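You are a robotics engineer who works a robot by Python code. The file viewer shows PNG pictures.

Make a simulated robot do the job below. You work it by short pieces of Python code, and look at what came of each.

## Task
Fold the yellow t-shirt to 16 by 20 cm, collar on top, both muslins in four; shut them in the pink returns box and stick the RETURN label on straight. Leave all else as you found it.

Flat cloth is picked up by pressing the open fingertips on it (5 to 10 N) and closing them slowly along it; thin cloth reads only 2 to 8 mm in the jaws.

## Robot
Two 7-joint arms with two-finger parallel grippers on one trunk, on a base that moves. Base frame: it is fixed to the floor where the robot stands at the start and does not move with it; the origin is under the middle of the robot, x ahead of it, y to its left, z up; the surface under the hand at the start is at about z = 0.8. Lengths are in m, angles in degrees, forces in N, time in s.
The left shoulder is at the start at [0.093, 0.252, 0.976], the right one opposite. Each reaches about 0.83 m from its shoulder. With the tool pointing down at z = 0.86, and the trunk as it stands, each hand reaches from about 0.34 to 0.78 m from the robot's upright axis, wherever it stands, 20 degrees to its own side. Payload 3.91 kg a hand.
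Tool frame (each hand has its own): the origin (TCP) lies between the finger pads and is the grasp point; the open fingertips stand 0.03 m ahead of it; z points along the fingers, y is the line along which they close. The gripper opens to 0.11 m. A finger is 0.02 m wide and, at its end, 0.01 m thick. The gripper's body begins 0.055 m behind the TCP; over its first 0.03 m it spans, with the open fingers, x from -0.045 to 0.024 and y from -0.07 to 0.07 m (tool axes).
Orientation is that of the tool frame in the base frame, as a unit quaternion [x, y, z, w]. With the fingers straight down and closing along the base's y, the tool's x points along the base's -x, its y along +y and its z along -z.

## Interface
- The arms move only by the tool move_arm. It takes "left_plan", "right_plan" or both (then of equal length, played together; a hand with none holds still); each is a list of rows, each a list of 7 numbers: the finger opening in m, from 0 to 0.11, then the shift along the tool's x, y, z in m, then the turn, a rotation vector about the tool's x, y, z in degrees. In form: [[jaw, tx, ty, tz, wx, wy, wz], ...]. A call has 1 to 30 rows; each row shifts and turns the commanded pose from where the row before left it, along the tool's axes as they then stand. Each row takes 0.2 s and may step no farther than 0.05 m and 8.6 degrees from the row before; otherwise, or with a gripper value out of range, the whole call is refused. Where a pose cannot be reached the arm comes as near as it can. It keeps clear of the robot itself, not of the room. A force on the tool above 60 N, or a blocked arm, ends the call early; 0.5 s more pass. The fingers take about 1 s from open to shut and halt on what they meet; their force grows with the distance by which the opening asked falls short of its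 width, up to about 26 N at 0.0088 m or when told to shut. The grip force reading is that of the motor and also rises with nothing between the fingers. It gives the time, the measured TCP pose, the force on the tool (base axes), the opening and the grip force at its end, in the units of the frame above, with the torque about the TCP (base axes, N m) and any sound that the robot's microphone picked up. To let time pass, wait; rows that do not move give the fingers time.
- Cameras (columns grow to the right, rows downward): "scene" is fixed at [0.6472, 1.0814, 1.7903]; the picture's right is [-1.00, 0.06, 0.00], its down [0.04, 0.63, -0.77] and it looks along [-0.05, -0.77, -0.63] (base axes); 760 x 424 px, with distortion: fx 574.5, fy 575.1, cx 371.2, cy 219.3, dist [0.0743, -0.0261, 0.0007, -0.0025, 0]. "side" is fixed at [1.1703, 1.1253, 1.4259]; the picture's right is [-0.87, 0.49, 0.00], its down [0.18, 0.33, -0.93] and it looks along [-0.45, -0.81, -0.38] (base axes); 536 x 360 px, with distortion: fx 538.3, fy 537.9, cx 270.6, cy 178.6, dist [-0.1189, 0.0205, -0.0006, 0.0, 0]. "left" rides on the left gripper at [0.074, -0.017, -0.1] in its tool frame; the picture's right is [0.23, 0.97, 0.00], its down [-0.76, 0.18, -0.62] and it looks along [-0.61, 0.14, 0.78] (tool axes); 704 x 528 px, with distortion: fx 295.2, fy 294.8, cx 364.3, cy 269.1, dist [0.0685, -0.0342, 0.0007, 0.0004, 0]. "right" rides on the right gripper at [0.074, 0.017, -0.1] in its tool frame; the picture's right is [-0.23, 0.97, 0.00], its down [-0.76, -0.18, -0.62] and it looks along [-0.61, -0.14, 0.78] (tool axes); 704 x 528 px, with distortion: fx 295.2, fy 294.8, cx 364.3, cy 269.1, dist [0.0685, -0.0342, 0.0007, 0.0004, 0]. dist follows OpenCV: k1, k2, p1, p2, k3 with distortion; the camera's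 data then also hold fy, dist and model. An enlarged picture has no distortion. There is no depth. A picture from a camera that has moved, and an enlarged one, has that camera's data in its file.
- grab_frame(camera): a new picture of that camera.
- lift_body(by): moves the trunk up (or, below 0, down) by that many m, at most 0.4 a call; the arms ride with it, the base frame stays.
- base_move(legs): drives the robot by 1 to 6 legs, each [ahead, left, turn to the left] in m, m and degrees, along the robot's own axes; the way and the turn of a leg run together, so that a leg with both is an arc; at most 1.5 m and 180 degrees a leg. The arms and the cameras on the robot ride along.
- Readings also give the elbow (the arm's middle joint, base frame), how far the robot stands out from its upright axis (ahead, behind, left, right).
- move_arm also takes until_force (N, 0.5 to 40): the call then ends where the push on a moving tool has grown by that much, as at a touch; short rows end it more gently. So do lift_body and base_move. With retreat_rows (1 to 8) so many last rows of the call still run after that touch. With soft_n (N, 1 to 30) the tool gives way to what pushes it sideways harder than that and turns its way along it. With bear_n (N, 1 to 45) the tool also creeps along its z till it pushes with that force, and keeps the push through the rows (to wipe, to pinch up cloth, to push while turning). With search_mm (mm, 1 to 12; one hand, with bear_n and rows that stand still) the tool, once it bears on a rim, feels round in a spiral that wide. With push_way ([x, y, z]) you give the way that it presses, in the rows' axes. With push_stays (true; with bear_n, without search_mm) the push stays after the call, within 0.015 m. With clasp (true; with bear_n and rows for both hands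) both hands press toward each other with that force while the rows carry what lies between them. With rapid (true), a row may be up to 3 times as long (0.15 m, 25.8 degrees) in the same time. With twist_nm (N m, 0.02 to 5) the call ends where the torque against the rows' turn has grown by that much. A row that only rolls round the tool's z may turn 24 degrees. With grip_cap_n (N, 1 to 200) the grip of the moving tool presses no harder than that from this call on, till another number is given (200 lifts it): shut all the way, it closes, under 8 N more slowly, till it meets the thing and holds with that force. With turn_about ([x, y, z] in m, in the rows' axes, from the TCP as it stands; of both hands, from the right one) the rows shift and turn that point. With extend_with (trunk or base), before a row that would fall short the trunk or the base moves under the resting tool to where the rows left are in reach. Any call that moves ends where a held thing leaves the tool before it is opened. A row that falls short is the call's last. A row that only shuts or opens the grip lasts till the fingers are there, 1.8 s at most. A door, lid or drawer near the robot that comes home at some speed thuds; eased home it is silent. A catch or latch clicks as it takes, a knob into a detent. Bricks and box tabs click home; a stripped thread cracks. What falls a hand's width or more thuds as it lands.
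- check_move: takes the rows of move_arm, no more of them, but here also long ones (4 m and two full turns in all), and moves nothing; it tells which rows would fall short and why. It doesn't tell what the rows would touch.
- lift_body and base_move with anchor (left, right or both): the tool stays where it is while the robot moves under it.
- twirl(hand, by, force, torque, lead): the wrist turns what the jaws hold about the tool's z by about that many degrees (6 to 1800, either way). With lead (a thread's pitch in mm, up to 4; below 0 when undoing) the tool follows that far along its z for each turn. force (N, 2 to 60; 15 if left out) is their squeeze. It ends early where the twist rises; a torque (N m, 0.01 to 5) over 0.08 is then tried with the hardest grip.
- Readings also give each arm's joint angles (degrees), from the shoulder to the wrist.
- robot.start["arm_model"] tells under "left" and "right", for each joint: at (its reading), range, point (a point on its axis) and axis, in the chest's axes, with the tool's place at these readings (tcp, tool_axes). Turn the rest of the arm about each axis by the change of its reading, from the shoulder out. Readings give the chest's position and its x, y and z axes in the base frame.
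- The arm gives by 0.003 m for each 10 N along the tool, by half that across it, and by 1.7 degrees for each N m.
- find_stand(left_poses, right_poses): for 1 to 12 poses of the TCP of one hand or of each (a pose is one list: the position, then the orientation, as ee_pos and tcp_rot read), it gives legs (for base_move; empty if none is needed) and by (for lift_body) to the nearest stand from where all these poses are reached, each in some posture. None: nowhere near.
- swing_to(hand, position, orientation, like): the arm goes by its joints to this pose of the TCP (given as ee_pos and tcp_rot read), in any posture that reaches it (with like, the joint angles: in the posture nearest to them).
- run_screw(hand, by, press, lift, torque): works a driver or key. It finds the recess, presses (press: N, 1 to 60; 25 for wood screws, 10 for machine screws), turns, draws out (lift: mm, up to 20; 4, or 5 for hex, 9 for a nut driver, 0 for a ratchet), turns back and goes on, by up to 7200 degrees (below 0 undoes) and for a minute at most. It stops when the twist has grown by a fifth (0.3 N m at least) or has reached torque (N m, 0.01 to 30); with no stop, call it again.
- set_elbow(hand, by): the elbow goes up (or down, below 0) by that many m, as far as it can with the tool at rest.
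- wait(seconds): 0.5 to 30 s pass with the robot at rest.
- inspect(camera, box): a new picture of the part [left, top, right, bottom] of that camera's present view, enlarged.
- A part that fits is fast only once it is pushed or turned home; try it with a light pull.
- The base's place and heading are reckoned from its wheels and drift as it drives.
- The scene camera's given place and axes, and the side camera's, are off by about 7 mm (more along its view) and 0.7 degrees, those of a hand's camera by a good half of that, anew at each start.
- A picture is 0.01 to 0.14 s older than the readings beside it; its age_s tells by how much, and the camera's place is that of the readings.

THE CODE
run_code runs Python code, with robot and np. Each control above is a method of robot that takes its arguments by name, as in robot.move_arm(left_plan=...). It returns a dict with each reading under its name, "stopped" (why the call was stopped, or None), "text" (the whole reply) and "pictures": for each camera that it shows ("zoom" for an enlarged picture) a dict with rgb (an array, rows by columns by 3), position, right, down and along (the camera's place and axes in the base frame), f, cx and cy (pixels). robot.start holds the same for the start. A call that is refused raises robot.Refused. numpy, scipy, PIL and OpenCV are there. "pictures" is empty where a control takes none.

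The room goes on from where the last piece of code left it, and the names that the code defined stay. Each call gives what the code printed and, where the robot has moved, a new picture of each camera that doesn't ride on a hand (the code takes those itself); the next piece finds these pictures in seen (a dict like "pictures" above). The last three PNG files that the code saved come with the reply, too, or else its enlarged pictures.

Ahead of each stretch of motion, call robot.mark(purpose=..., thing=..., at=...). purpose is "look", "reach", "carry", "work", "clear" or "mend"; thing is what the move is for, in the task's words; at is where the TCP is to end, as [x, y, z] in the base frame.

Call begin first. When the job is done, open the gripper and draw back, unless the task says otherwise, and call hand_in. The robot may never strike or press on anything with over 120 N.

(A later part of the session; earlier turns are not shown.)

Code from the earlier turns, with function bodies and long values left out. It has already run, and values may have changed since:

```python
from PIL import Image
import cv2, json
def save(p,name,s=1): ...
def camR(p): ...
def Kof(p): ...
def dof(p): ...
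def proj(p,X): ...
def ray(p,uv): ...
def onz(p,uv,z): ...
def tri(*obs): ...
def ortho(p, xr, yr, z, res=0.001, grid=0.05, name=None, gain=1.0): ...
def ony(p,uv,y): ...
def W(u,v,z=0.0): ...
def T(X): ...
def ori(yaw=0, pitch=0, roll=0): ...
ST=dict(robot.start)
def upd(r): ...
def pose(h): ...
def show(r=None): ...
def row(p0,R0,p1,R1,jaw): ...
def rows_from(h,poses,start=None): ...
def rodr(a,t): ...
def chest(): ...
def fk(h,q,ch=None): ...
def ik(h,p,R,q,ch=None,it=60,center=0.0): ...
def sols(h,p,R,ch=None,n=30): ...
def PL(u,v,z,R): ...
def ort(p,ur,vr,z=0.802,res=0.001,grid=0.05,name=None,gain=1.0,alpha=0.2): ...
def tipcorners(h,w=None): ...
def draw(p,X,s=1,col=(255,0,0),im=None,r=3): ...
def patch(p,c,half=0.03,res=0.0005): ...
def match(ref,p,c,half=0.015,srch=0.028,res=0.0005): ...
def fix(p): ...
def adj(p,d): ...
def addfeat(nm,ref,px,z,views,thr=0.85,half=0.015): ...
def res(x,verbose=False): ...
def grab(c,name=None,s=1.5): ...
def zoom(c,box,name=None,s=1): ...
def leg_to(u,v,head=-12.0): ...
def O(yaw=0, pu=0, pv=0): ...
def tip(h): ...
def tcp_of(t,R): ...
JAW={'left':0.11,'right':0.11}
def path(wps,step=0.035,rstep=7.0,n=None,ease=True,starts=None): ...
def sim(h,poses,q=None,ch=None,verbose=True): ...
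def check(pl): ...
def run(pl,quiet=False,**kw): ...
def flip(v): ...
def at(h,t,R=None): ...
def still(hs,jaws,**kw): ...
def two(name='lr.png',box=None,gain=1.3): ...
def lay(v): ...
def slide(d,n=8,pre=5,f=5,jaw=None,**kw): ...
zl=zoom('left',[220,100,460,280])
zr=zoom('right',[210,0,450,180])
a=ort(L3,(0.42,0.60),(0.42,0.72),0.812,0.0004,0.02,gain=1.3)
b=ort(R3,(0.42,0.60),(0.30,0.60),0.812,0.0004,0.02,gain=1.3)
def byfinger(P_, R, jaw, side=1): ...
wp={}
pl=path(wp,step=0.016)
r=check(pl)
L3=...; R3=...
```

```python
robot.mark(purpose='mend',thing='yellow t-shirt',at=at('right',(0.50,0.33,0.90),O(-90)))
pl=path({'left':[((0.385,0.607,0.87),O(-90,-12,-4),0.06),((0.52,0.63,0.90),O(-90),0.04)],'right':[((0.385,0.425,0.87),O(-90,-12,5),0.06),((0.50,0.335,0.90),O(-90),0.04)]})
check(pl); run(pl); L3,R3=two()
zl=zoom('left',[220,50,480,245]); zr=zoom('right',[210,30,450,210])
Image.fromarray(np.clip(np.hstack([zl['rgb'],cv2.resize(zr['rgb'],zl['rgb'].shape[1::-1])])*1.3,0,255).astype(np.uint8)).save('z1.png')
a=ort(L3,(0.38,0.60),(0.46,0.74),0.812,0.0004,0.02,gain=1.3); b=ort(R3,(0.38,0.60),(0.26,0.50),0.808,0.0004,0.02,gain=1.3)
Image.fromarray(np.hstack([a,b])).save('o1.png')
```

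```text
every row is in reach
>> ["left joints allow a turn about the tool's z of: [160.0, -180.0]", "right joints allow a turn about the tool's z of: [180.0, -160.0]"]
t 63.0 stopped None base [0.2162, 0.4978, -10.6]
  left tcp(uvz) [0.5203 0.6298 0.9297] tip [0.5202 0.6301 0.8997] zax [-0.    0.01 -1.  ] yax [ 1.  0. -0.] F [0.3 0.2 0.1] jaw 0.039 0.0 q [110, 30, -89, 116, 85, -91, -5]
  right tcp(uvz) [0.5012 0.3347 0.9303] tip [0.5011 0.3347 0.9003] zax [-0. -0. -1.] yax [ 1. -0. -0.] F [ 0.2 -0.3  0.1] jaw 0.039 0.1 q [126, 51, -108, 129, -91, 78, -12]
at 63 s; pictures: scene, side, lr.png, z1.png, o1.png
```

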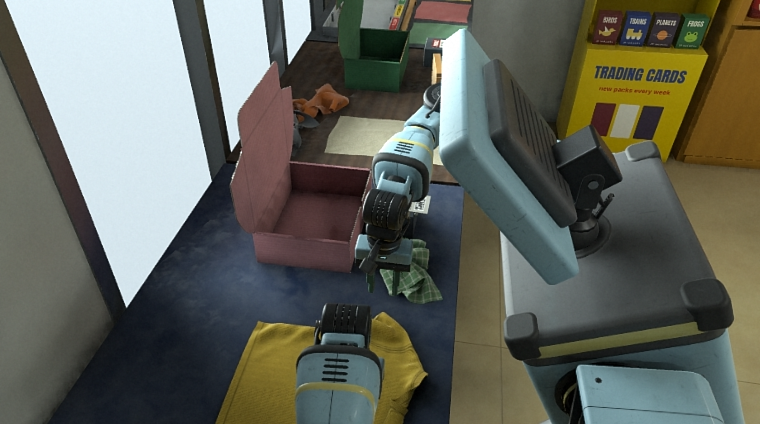

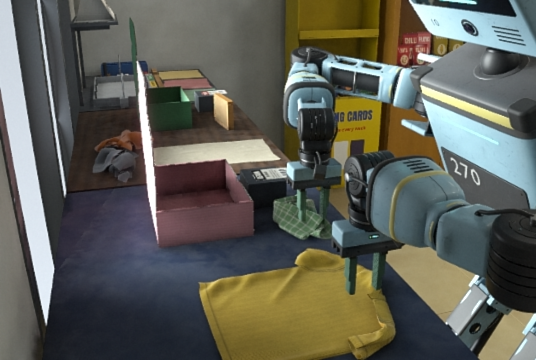

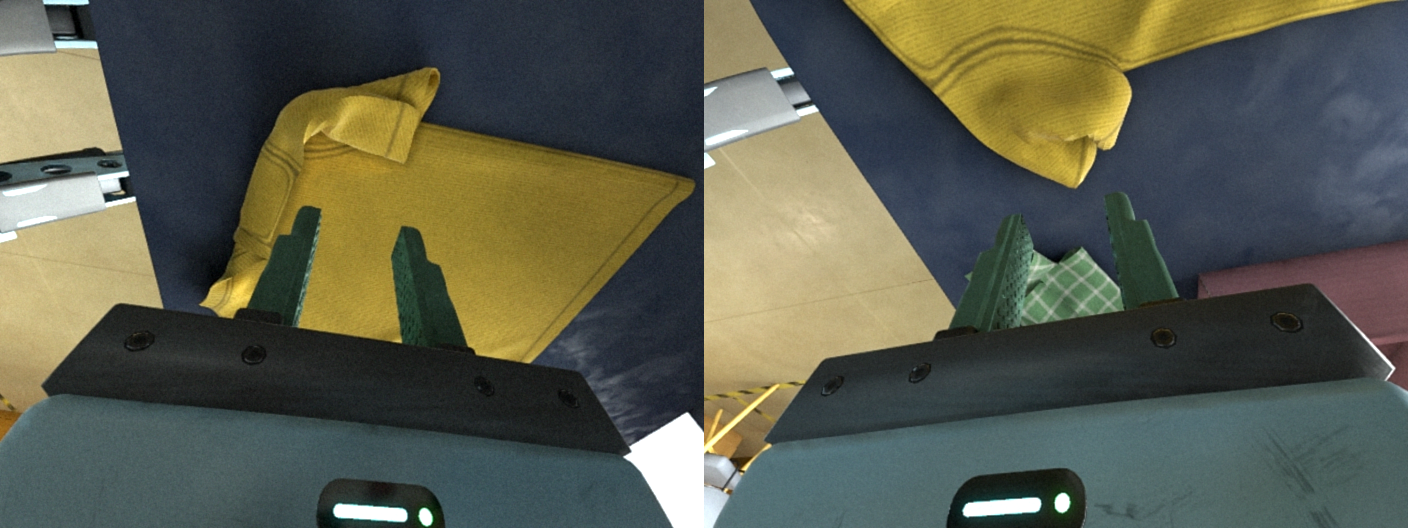

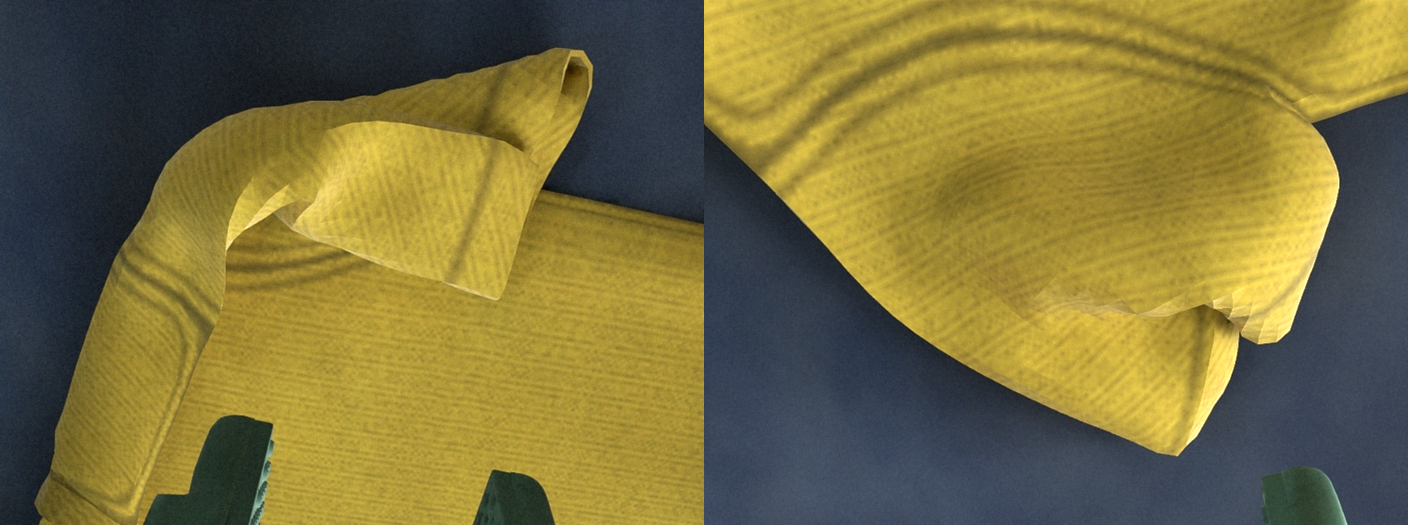

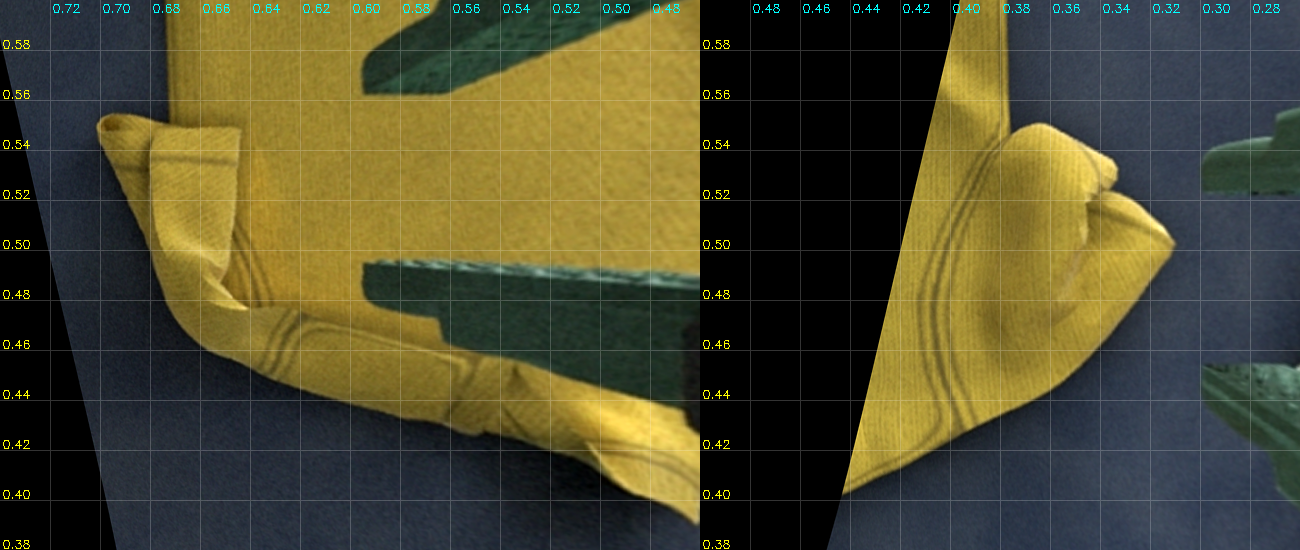

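```python
zs=zoom('side',[330,305,410,360],'z2.png',1.5)
def seg_d(a,b,c,d):
    s=np.linspace(0,1,12)[:,None]; A=a+(b-a)*s; B=c+(d-c)*s
    return np.linalg.norm(A[:,None]-B[None],axis=2).min()
def clear(ql,qr,ch=None):
    S=[]
    for h,q in(('left',ql),('right',qr)):
        x,R,pts,_=fk(h,q,ch); cam=x+R@[0.074,0,-0.1]
        S.append([(pts[1],pts[3],0.055),(pts[3],pts[5],0.06),(pts[5],x-R[:,2]*0.08,0.045),(x+R@[-0.01,-0.045,-0.075],x+R@[-0.01,0.045,-0.075],0.035),(cam,cam,0.022),(x-R[:,2]*0.05,x+R[:,2]*0.02,0.015)])
    return min(seg_d(a,b,c,d)-r-r2 for a,b,r in S[0] for c,d,r2 in S[1])
def sim2(pl,ql=None,qr=None,ch=None):
    A=sim('left',pl['left'],ql,ch); B=sim('right',pl['right'],qr,ch); c=[clear(a,b,ch) for a,b in zip(A,B)]
    print('clear min %.3f at %d of %d'%(min(c),np.argmin(c),len(c))); return A,B
wp={'left':[((0.745,0.645,0.845),O(-90,5,0),0),((0.745,0.605,0.86),O(-90,10,10),0),((0.745,0.565,0.845),O(-90,15,15),0),((0.745,0.545,0.815),O(-90,20,20),0)],
    'right':[((0.48,0.70,0.90),O(-90,0,35),0),((0.48,0.605,0.94),O(-110,0,30),0),((0.48,0.51,0.90),O(-135,0,25),0),((0.48,0.455,0.82),O(-150,0,20),0)]}
pl=path(wp,starts={'left':((0.745,0.672,0.80),O(-90),0),'right':((0.47,0.755,0.83),O(-90,0,40),0)}); _=sim2(pl)
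```

```text
left maxerr 0.0000 at 6 min margin 13 at 13 qmin [101. -10. -95.  46.  53. -86. -51.] qmax [108.  13. -88.  60.  82. -80. -30.] elbow zmin 1.07
right maxerr 0.0000 at 10 min margin 16 at 10 qmin [  94.    3.  -99.   99. -115.   45.   13.] qmax [ 108.   44.  -86.  128. -100.   67.   54.] elbow zmin 1.05
clear min 0.043 at 6 of 14
at 63 s; pictures: z2.png
```

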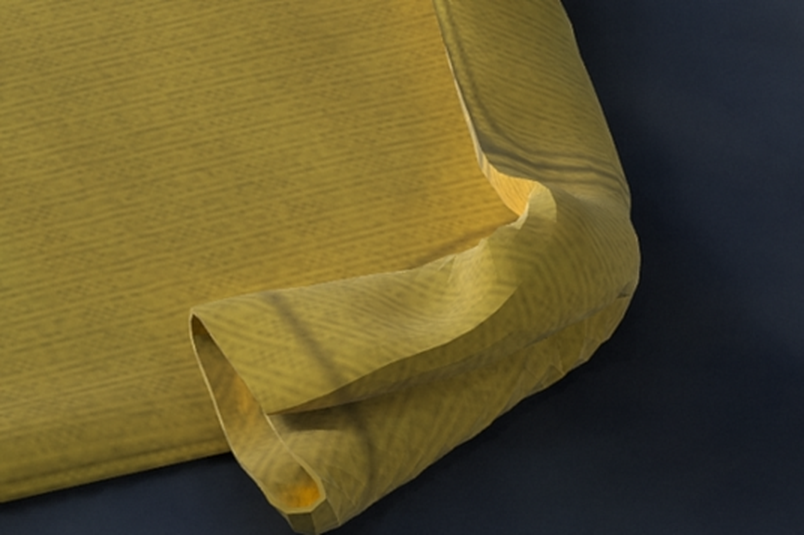

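```python
def t3(*obs):
    X,e=tri(*obs); print(T(X).round(4),e); return T(X)
t3((zl,(499,299)),(zs,(193/1.5,310/1.5)))
t3((zl,(530,153)),(zs,(268/1.5,412/1.5)))
t3((zl,(583,52)),(zs,(315/1.5,510/1.5)))
t3((zl,(275,210)),(zs,(528/1.5,210/1.5)))
t3((zl,(340,125)),(zs,(490/1.5,315/1.5)))
```

```text
[0.5498 0.6432 0.808 ] [0.0003, 0.0003]
[0.5479 0.6773 0.8092] [0.0025, 0.0025]
[0.5517 0.7007 0.8077] [0.0006, 0.0006]
[0.4884 0.6573 0.8284] [0.0007, 0.0007]
[0.5018 0.6747 0.8193] [0.0021, 0.0021]
at 63 s; pictures: none, as the robot has not moved
```

```python
wp={'left':[((0.64,0.68,0.91),O(-90),0.035),((0.735,0.675,0.875),O(-90),0.03),((0.745,0.672,0.855),O(-90),0.03)],
    'right':[((0.50,0.48,0.91),O(-50,0,4),0.04),((0.52,0.635,0.88),O(-5,0,7),0.042),((0.525,0.657,0.85),O(0,0,7),0.042)]}
pl=path(wp); sim2(pl); r=check(pl)
if 'every row' in r['text']:
    robot.mark(purpose='reach',thing='yellow t-shirt',at=[float(x) for x in pl['right'][-1][0]])
    run(pl); L3,R3=two()
    a=ort(L3,(0.64,0.82),(0.56,0.74),0.804,0.0003,0.02,gain=1.3); b=ort(R3,(0.44,0.62),(0.56,0.74),0.812,0.0003,0.02,gain=1.3)
    Image.fromarray(np.hstack([a,b])).save('o1.png')
```

```text
left maxerr 0.0000 at 11 min margin 26 at 0 qmin [108.  14. -94.  55.  85. -89. -50.] qmax [116.  32. -90. 114.  90. -85.  -7.] elbow zmin 1.11
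right maxerr 0.0000 at 7 min margin 15 at 0 qmin [ 110.   -1. -103.   89.  -95.   74.  -88.] qmax [122.  50. -96. 129. -91.  83. -13.] elbow zmin 1.12
clear min 0.040 at 14 of 15
every row is in reach
>> ["left joints allow a turn about the tool's z of: [120.0, -220.0]", "right joints allow a turn about the tool's z of: [260.0, -80.0]"]
t 66.6 stopped None base [0.2162, 0.4978, -10.6]
  left tcp(uvz) [0.744  0.6726 0.8855] tip [0.7441 0.6724 0.8555] zax [ 0.   -0.01 -1.  ] yax [ 1. -0.  0.] F [0.  0.  0.4] jaw 0.0299 0.0 q [107, 14, -88, 55, 84, -85, -50]
  right tcp(uvz) [0.524  0.6531 0.8796] tip [0.524  0.6568 0.8498] zax [ 0.    0.12 -0.99] yax [0.   0.99 0.12] F [-0.1 -0.1  0. ] jaw 0.0419 0.1 q [114, -2, -102, 89, -92, 71, -87]
at 67 s; pictures: scene, side, lr.png, o1.png
```

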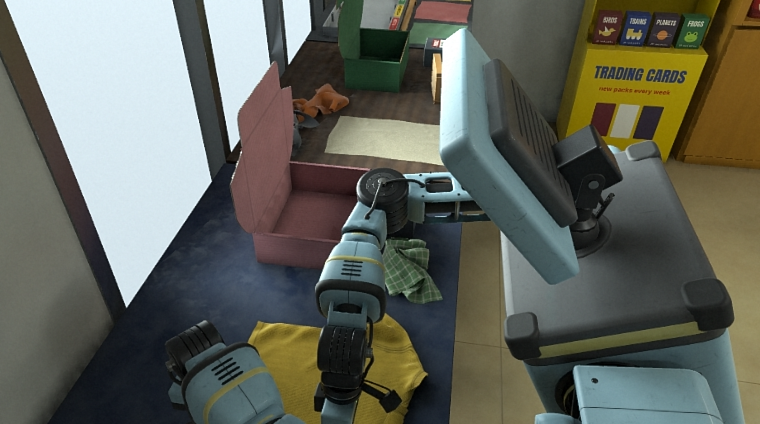

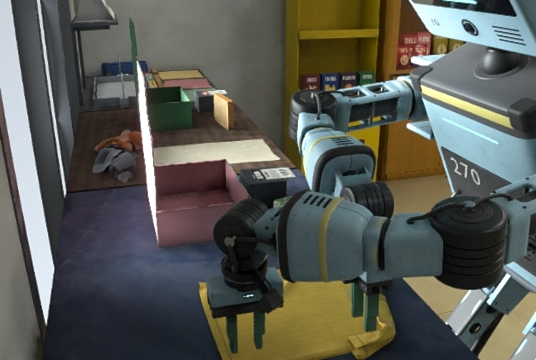

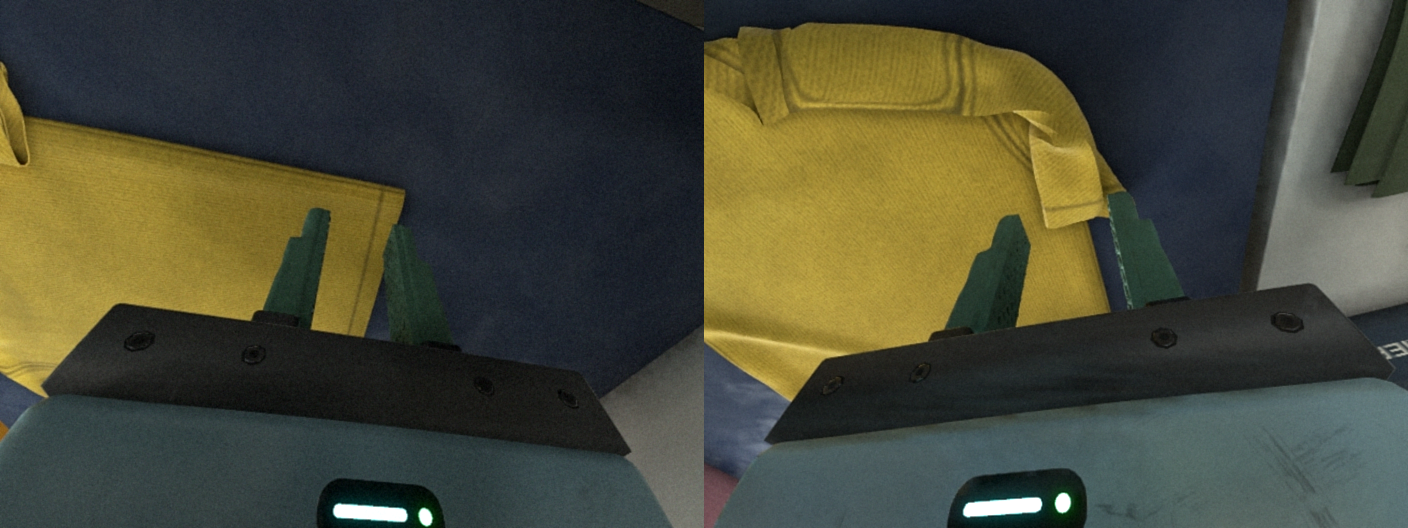

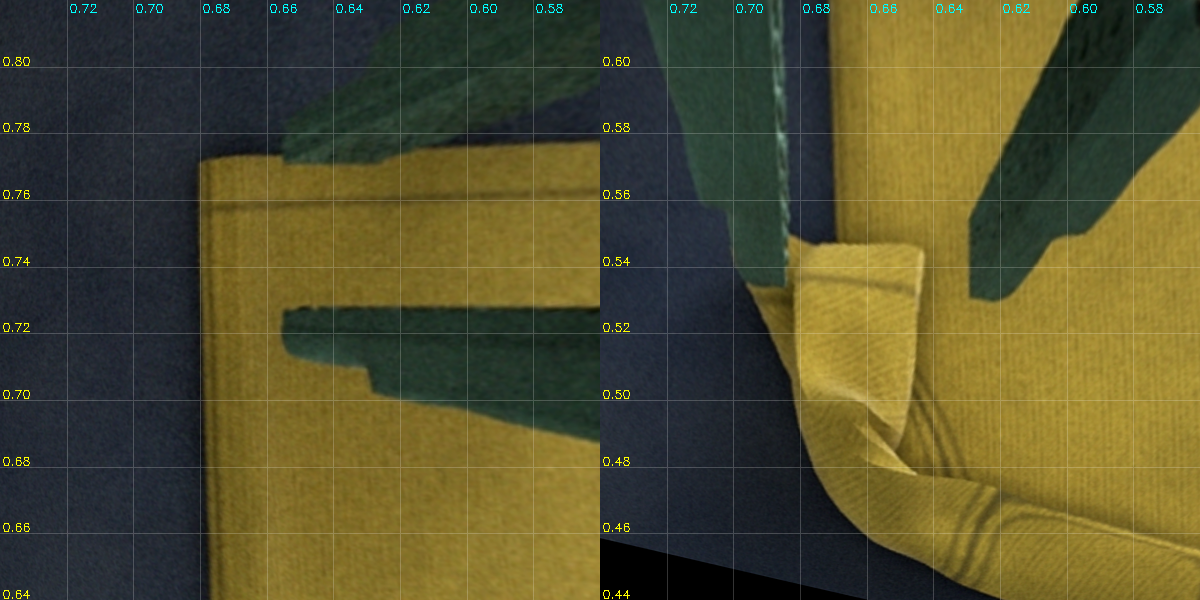

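```python
robot.mark(purpose='reach',thing='yellow t-shirt',at=at('right',(0.53,0.66,0.808)))
pl=path({'left':[((0.747,0.677,0.83),None,0.03),((0.747,0.677,0.810),None,0.03)],'right':[((0.529,0.659,0.83),O(0,0,4),0.044),((0.529,0.66,0.8078),None,0.044)]},step=0.018)
run(pl,quiet=True)
def pinch(d,f=7,pre=4,n=6,**kw):
    """d: hand -> shift (uvz) during the closing"""
    plans={}
    for h,dd in d.items():
        R=pose(h)[1]; t=R.inv().apply(W(*dd))/n; j0=JAW[h]
        js=list(np.linspace(j0,0.013,n)[1:])+[0.0]
        rows=[[j0,0,0,0,0,0,0]]*(pre if f else 0)+[[float(j),*map(float,t),0,0,0] for j in js]+[[0,0,0,0,0,0,0]]*3
        if f and abs(R.apply([0,0,1])[2])<0.98 and len(d)==1: kw['push_way']=[float(x) for x in R.inv().apply([0,0,-1])]
        plans[h+'_plan']=rows; JAW[h]=0.0
    if f: kw['bear_n']=f
    r=upd(robot.move_arm(**plans,**kw)); show(); return r
robot.mark(purpose='work',thing='yellow t-shirt',at=at('right',(0.53,0.665,0.808)))
r=pinch({'right':(0,0.006,0)},f=0)
r=pinch({'left':(-0.008,0,0)},f=7)
L3,R3=two(); _=two('lrz.png',[270,130,450,265])
```

```text
>> ["left joints allow a turn about the tool's z of: [110.0, -220.0]", "right joints allow a turn about the tool's z of: [260.0, -80.0]"]
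t 69.9 stopped None base [0.2162, 0.4979, -10.6]
  left tcp(uvz) [0.7476 0.6772 0.8396] tip [0.7478 0.6771 0.8096] zax [ 0.01 -0.01 -1.  ] yax [ 1.   -0.    0.01] F [0.1 0.2 0.3] jaw 0.0299 0.0 q [103, 12, -90, 50, 83, -80, -53]
  right tcp(uvz) [0.529  0.664  0.8382] tip [0.5289 0.666  0.8083] zax [-0.    0.07 -1.  ] yax [-0.    1.    0.07] F [ 0.  -0.2  0.7] jaw 0.0047 25.9 q [110, -6, -106, 81, -93, 70, -90]
t 73.1 stopped None base [0.2162, 0.4978, -10.6]
  left tcp(uvz) [0.7407 0.6767 0.83  ] tip [0.7408 0.6764 0.8   ] zax [ 0.   -0.01 -1.  ] yax [ 1. -0.  0.] F [ 1.4 -0.3  6.3] jaw 0.0047 4.3 q [102, 13, -90, 52, 82, -79, -52]
  right tcp(uvz) [0.5288 0.6639 0.8383] tip [0.5288 0.6659 0.8084] zax [-0.    0.07 -1.  ] yax [-0.    1.    0.07] F [ 0.  -0.2  0.7] jaw 0.0047 25.7 q [110, -6, -106, 81, -93, 70, -90]
at 73 s; pictures: scene, side, lr.png, lrz.png
```

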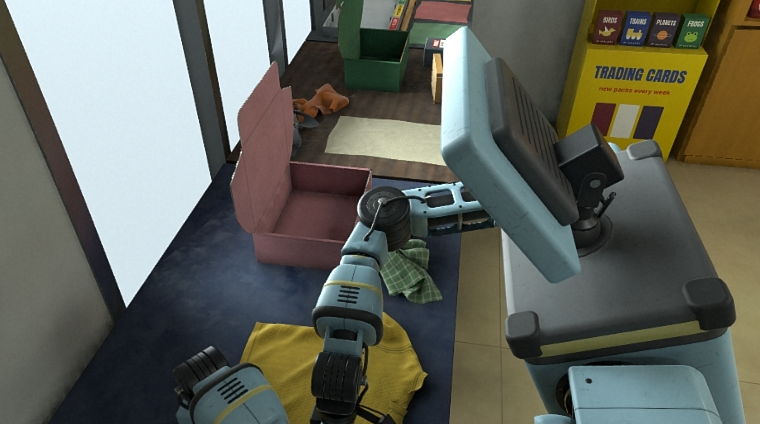

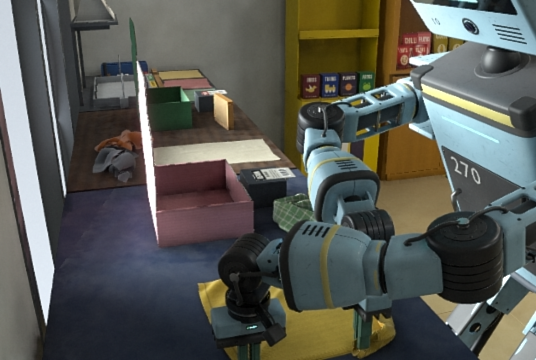

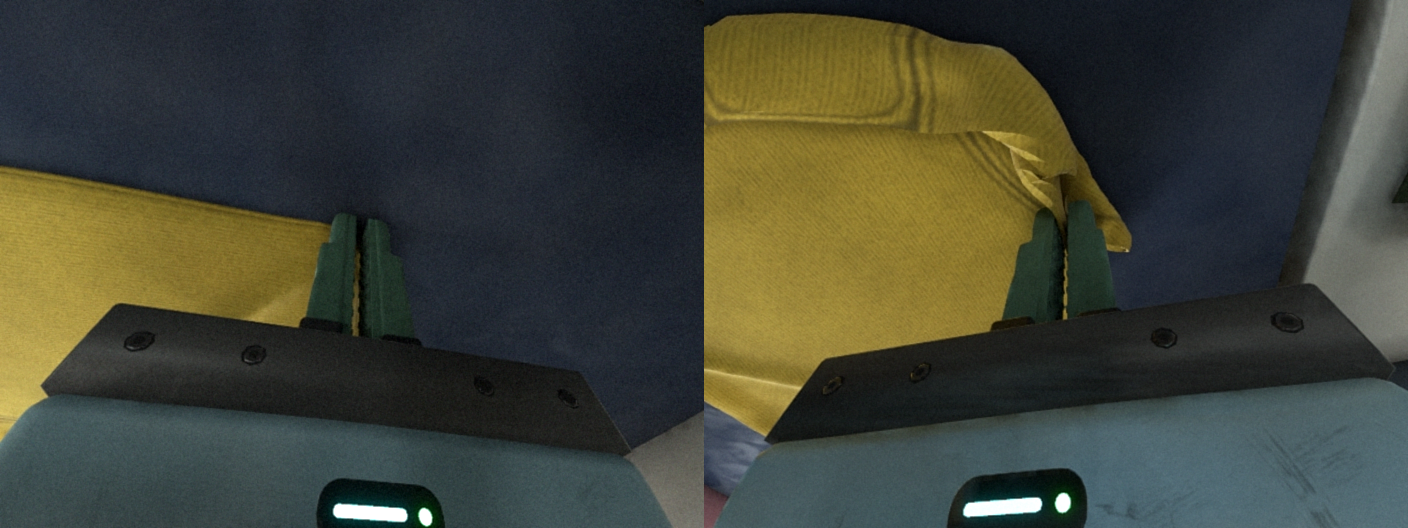

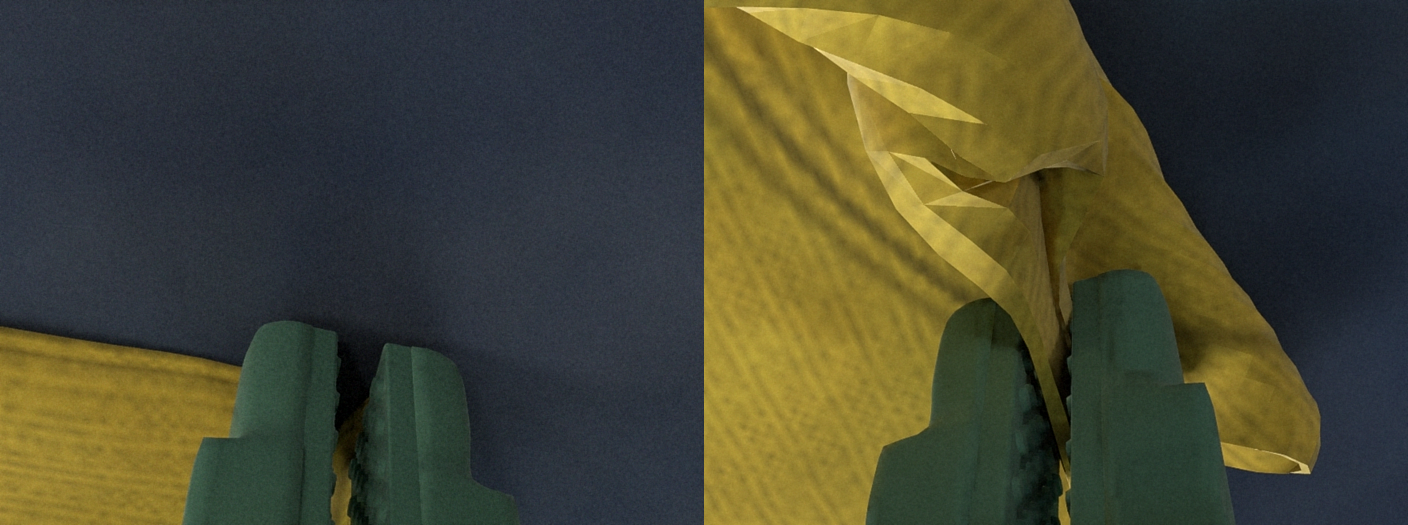

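```python
wp={'right':[((0.52,0.675,0.845),O(3,0,12),0),((0.475,0.725,0.86),O(15,0,25),0),((0.44,0.745,0.84),O(25,0,32),0)]}
pl=path(wp,step=0.018); Q=sim('right',pl['right']); print(min(clear(ST['left_joint angles'],q) for q in Q)); r=check(pl)
if 'every row' in r['text']:
    robot.mark(purpose='mend',thing='yellow t-shirt',at=[float(x) for x in pl['right'][-1][0]])
    run(pl); L3,R3=two(); z=zoom('side',[170,210,480,360],'z1.png',1.8)
```

```text
right maxerr 0.0000 at 7 min margin 18 at 0 qmin [ 100.   -5. -103.   83. -117.   55.  -96.] qmax [108.  -0. -96. 101. -95.  72. -90.] elbow zmin 1.06
0.0224613369000268
every row is in reach
>> ["right joints allow a turn about the tool's z of: [280.0, -90.0]"]
t 75.5 stopped None base [0.2162, 0.4978, -10.6]
  left tcp(uvz) [0.7398 0.6767 0.8301] tip [0.7398 0.6764 0.8001] zax [-0.   -0.01 -1.  ] yax [ 1. -0. -0.] F [-2.3  1.2  6.3] jaw 0.0 20.1 q [103, 14, -90, 53, 82, -80, -52]
  right tcp(uvz) [0.4413 0.729  0.8653] tip [0.4414 0.745  0.8399] zax [ 0.    0.53 -0.85] yax [-0.42  0.77  0.48] F [ 4.  -1.2 -0.4] jaw 0.0044 26.3 q [107, -2, -104, 101, -114, 48, -92]
at 76 s; pictures: scene, side, lr.png, z1.png
```

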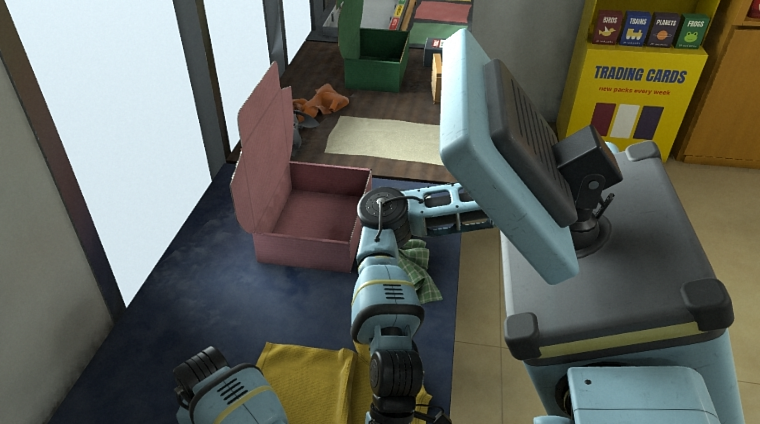

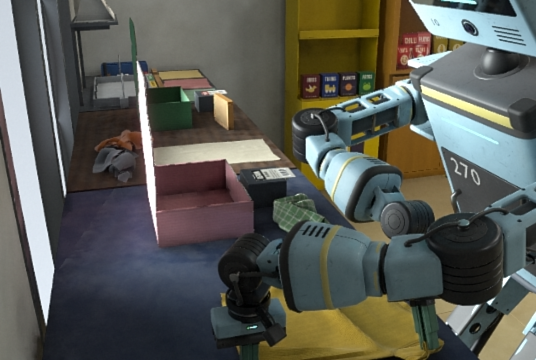

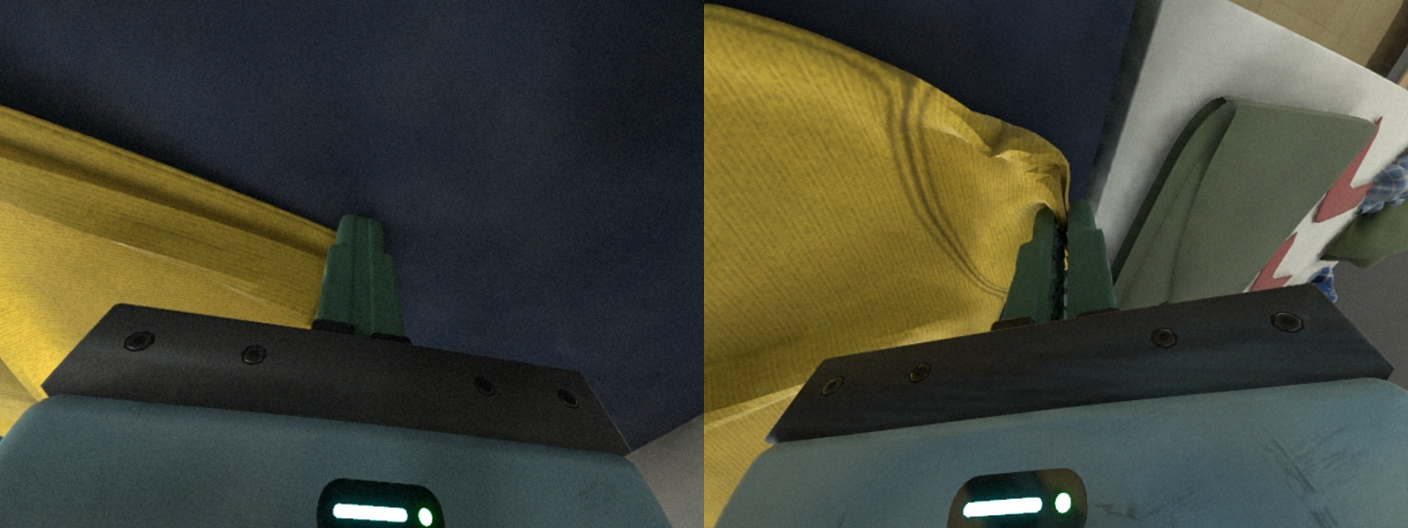

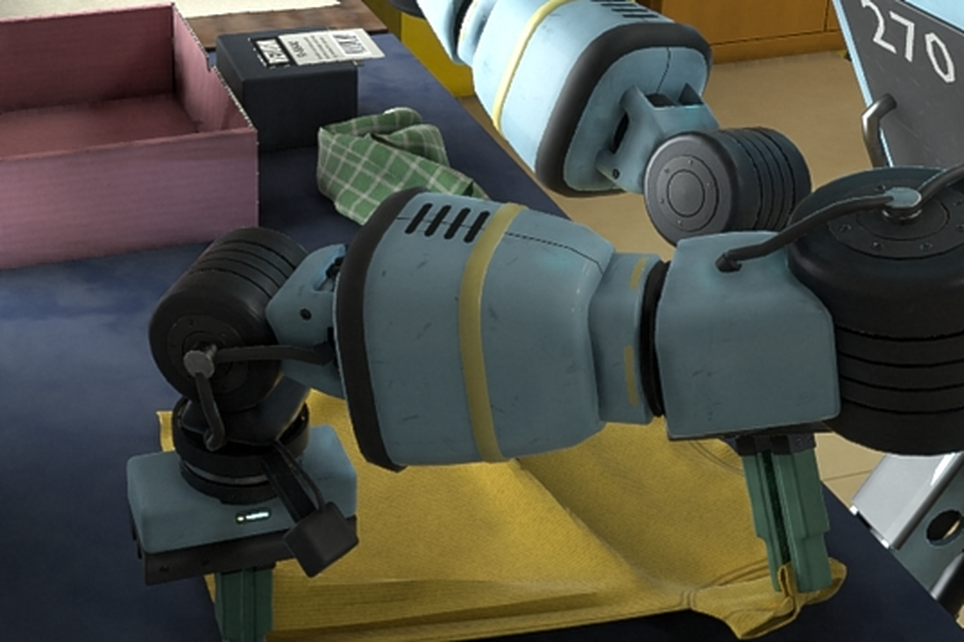

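```python
z1=zoom('scene',[200,320,470,424],'z1.png',1.5)
z2=zoom('side',[340,290,480,360],'z2.png',1.8)
a=ort(L3,(0.33,0.82),(0.3,0.82),0.804,0.0008,0.05,gain=1.3); b=ort(R3,(0.33,0.82),(0.3,0.82),0.812,0.0008,0.05,gain=1.3)
Image.fromarray(np.hstack([a,b])).save('o1.png')
```

```text
at 76 s; pictures: z1.png, z2.png, o1.png
```

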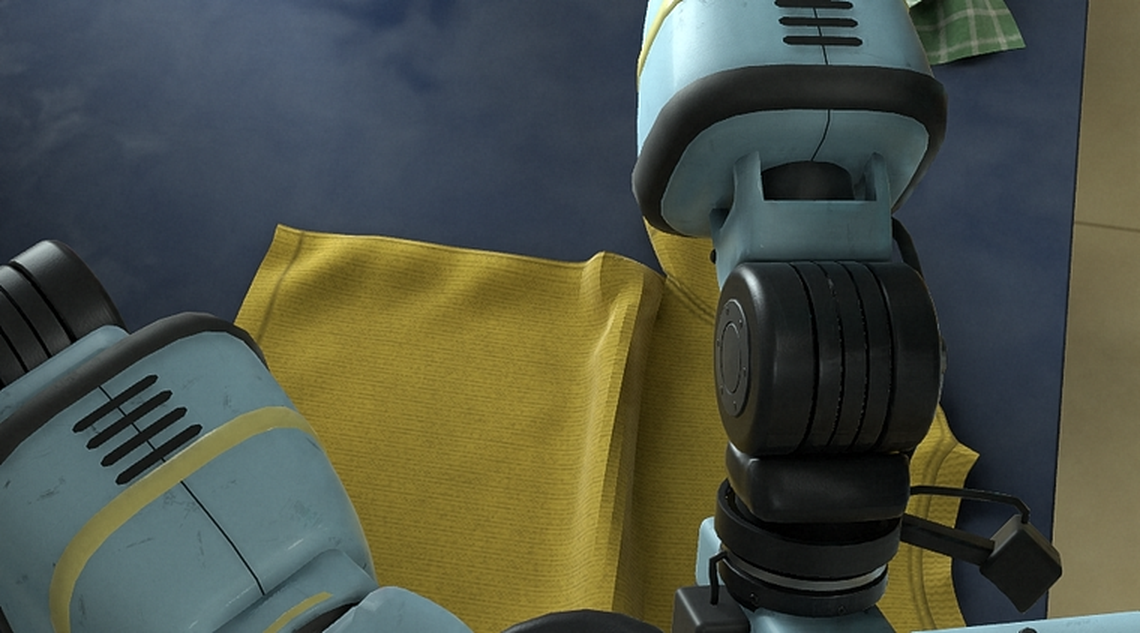

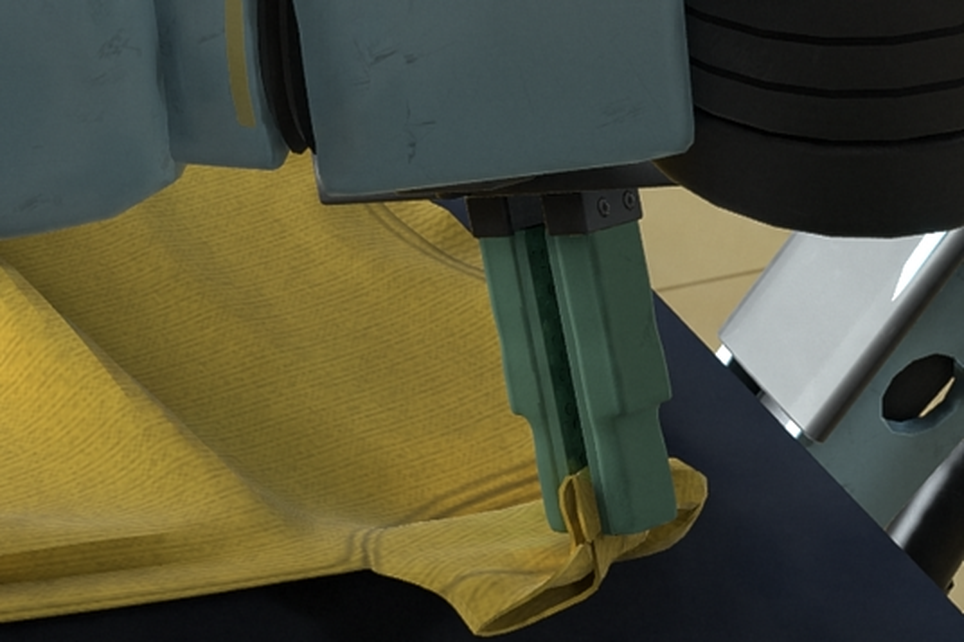

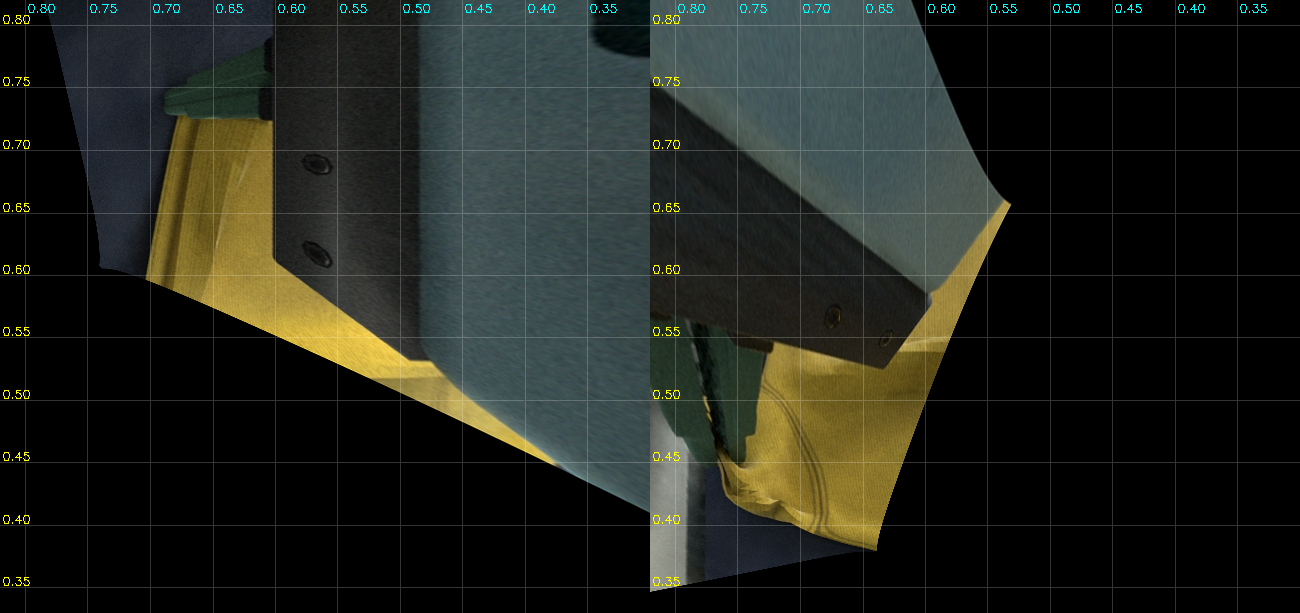

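```python
robot.mark(purpose='mend',thing='yellow t-shirt',at=at('right',(0.465,0.765,0.812)))
pl=path({'right':[((0.455,0.758,0.83),O(30,0,32),0),((0.463,0.768,0.812),O(35,0,32),0)]},step=0.012); run(pl,quiet=True)
wp={'right':[((0.463,0.768,0.815),None,0.03),((0.463,0.745,0.87),O(25,0,28),0.045),((0.47,0.58,0.98),O(0,0,10),0.045),((0.47,0.47,1.03),O(0,0,0),0.045)],
    'left':[((0.74,0.677,0.81),None,0.0),((0.735,0.685,0.87),None,0.0),((0.68,0.70,0.98),None,0.03),((0.63,0.70,1.03),O(-90,0,0),0.045)]}
pl=path(wp); pl['right']=[(*pose('right'),0.02)]+pl['right']; pl['left']=[(*pose('left'),0.0)]+pl['left']; sim2(pl); r=check(pl)
if 'every row' in r['text']:
    robot.mark(purpose='mend',thing='yellow t-shirt',at=[float(x) for x in pl['right'][-1][0]])
    run(pl); L3,R3=two()
    a=ort(L3,(0.32,0.82),(0.25,0.85),0.804,0.0008,0.05,gain=1.3); b=ort(R3,(0.32,0.82),(0.25,0.85),0.804,0.0008,0.05,gain=1.3)
    Image.fromarray(np.hstack([a,b])).save('o1.png')
```

```text
>> ["right joints allow a turn about the tool's z of: [290.0, -70.0]"]
left maxerr 0.0000 at 7 min margin 20 at 13 qmin [102.  14. -92.  53.  81. -95. -52.] qmax [129.  33. -86.  93. 101. -80. -31.] elbow zmin 1.07
right maxerr 0.0000 at 0 min margin 17 at 0 qmin [ 101.   -6. -104.   91. -112.   46. -110.] qmax [133.  28. -89. 122. -72.  89. -78.] elbow zmin 1.07
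clear min 0.064 at 0 of 14
every row is in reach
>> ["left joints allow a turn about the tool's z of: [140.0, -200.0]", "right joints allow a turn about the tool's z of: [270.0, -90.0]"]
t 80.9 stopped None base [0.2162, 0.4979, -10.6]
  left tcp(uvz) [0.6297 0.6992 1.0565] tip [0.6297 0.6994 1.0265] zax [ 0.    0.01 -1.  ] yax [1. 0. 0.] F [0.2 0.1 0.2] jaw 0.046 0.0 q [121, 32, -82, 93, 96, -101, -29]
  right tcp(uvz) [0.4715 0.4715 1.061 ] tip [0.4714 0.4714 1.031 ] zax [-0. -0. -1.] yax [-0.  1. -0.] F [ 0.1 -0.2 -0.2] jaw 0.045 0.1 q [136, 27, -92, 122, -71, 87, -85]
at 81 s; pictures: scene, side, lr.png, o1.png
```

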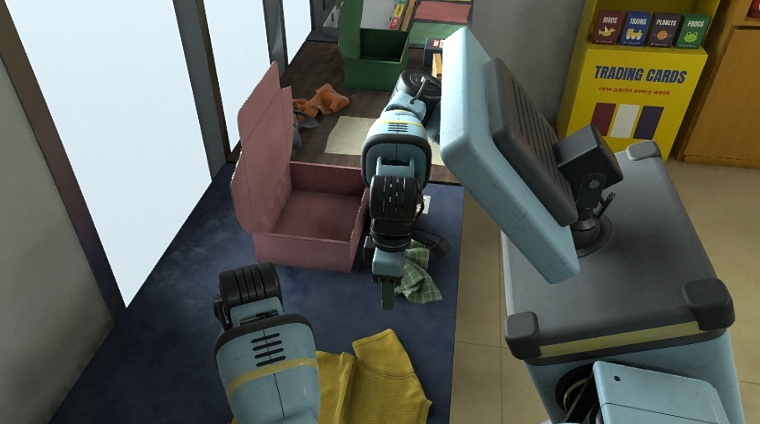

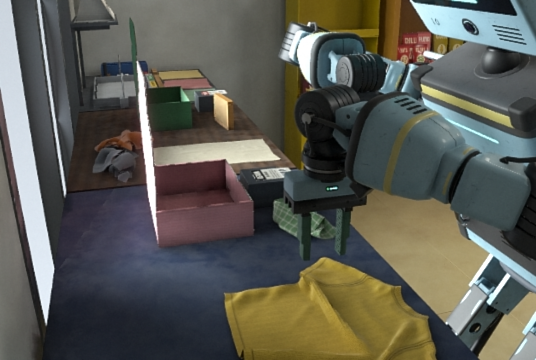

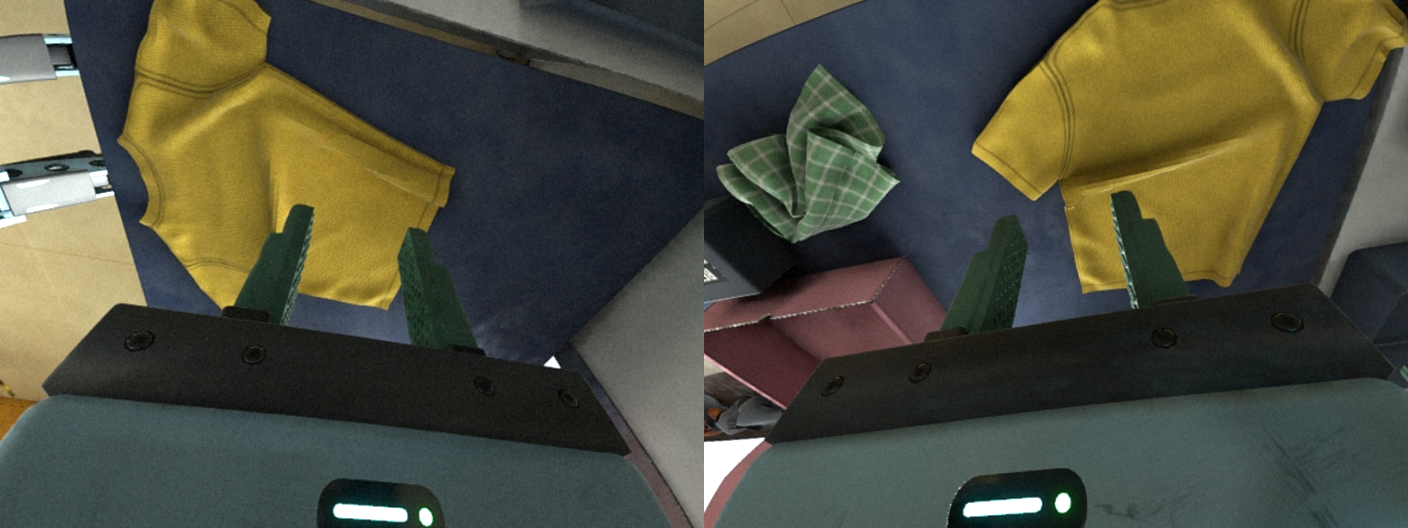

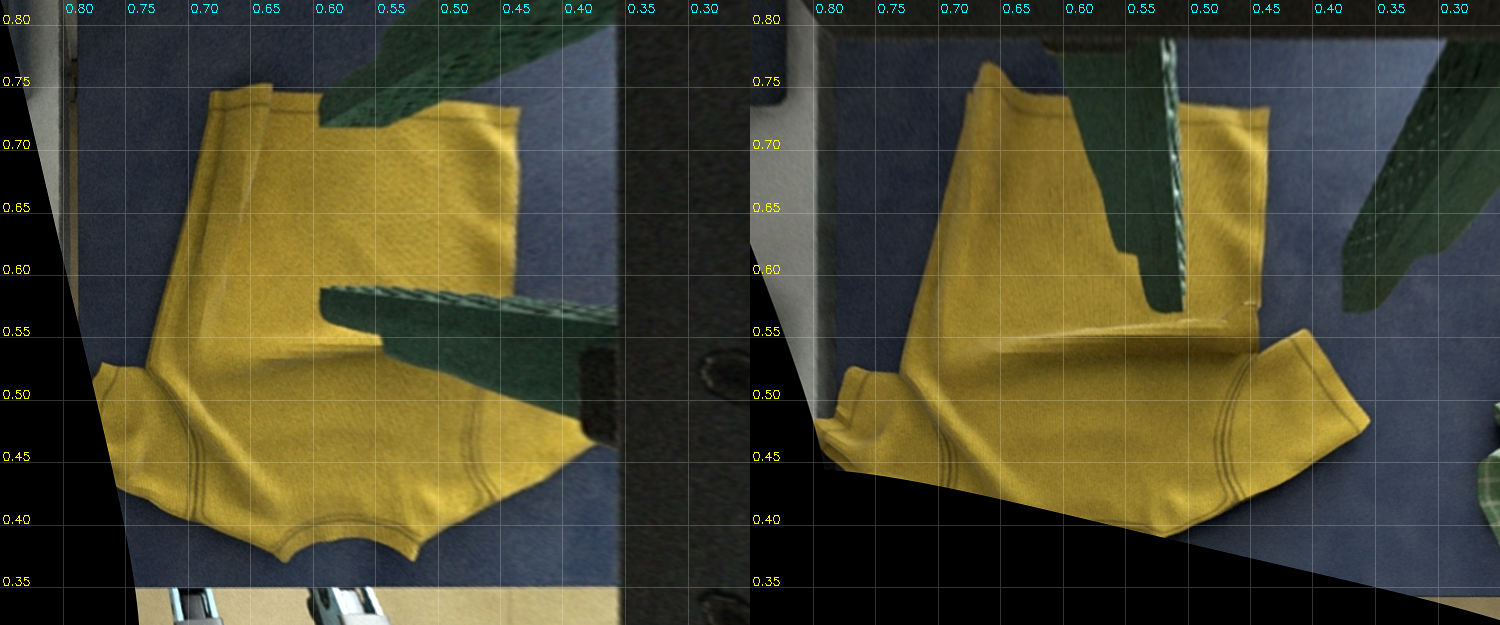

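```python
wp={'left':[((0.71,0.68,0.92),O(-90),0.01),((0.736,0.676,0.85),O(-90),0.0),((0.737,0.676,0.812),O(-90),0.0)],
    'right':[((0.64,0.45,0.95),O(-45),0.01),((0.722,0.445,0.85),O(-90),0.0),((0.724,0.445,0.812),O(-90),0.0)]}
pl=path(wp); sim2(pl); r=check(pl)
if 'every row' in r['text']:
    robot.mark(purpose='mend',thing='yellow t-shirt',at=at('right',(0.765,0.428,0.80),O(-90)))
    run(pl,quiet=True)
    r=slide({'left':(0.030,0.036,0),'right':(0.043,-0.017,0)},n=8,pre=5,f=4)
    L3,R3=two(); z=zoom('side',[170,210,480,360],'z1.png',1.8)
```

```text
left maxerr 0.0000 at 14 min margin 18 at 0 qmin [103.  14. -93.  55.  81. -97. -50.] qmax [124.  32. -87.  92.  97. -81. -31.] elbow zmin 1.08
right maxerr 0.0000 at 3 min margin 24 at 0 qmin [107.  14. -99.  60. -92.  78. -84.] qmax [134.  28. -92. 120. -72.  88. -41.] elbow zmin 1.10
clear min 0.091 at 15 of 16
every row is in reach
>> ["left joints allow a turn about the tool's z of: [120.0, -220.0]", "right joints allow a turn about the tool's z of: [210.0, -130.0]"]
t 87.5 stopped None base [0.2162, 0.4978, -10.6]
  left tcp(uvz) [0.7664 0.7102 0.8315] tip [0.7662 0.71   0.8015] zax [-0.01 -0.01 -1.  ] yax [ 1.   -0.   -0.01] F [-0.9 -2.   4.5] jaw 0.0 20.6 q [102, 11, -88, 40, 82, -80, -62]
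  right tcp(uvz) [0.7671 0.4293 0.831 ] tip [0.7671 0.4293 0.801 ] zax [-0.  0. -1.] yax [ 1.  0. -0.] F [-1.5  0.8  3.8] jaw 0.0 20.6 q [108, 6, -106, 39, -81, 74, -56]
at 88 s; pictures: scene, side, lr.png, z1.png
```

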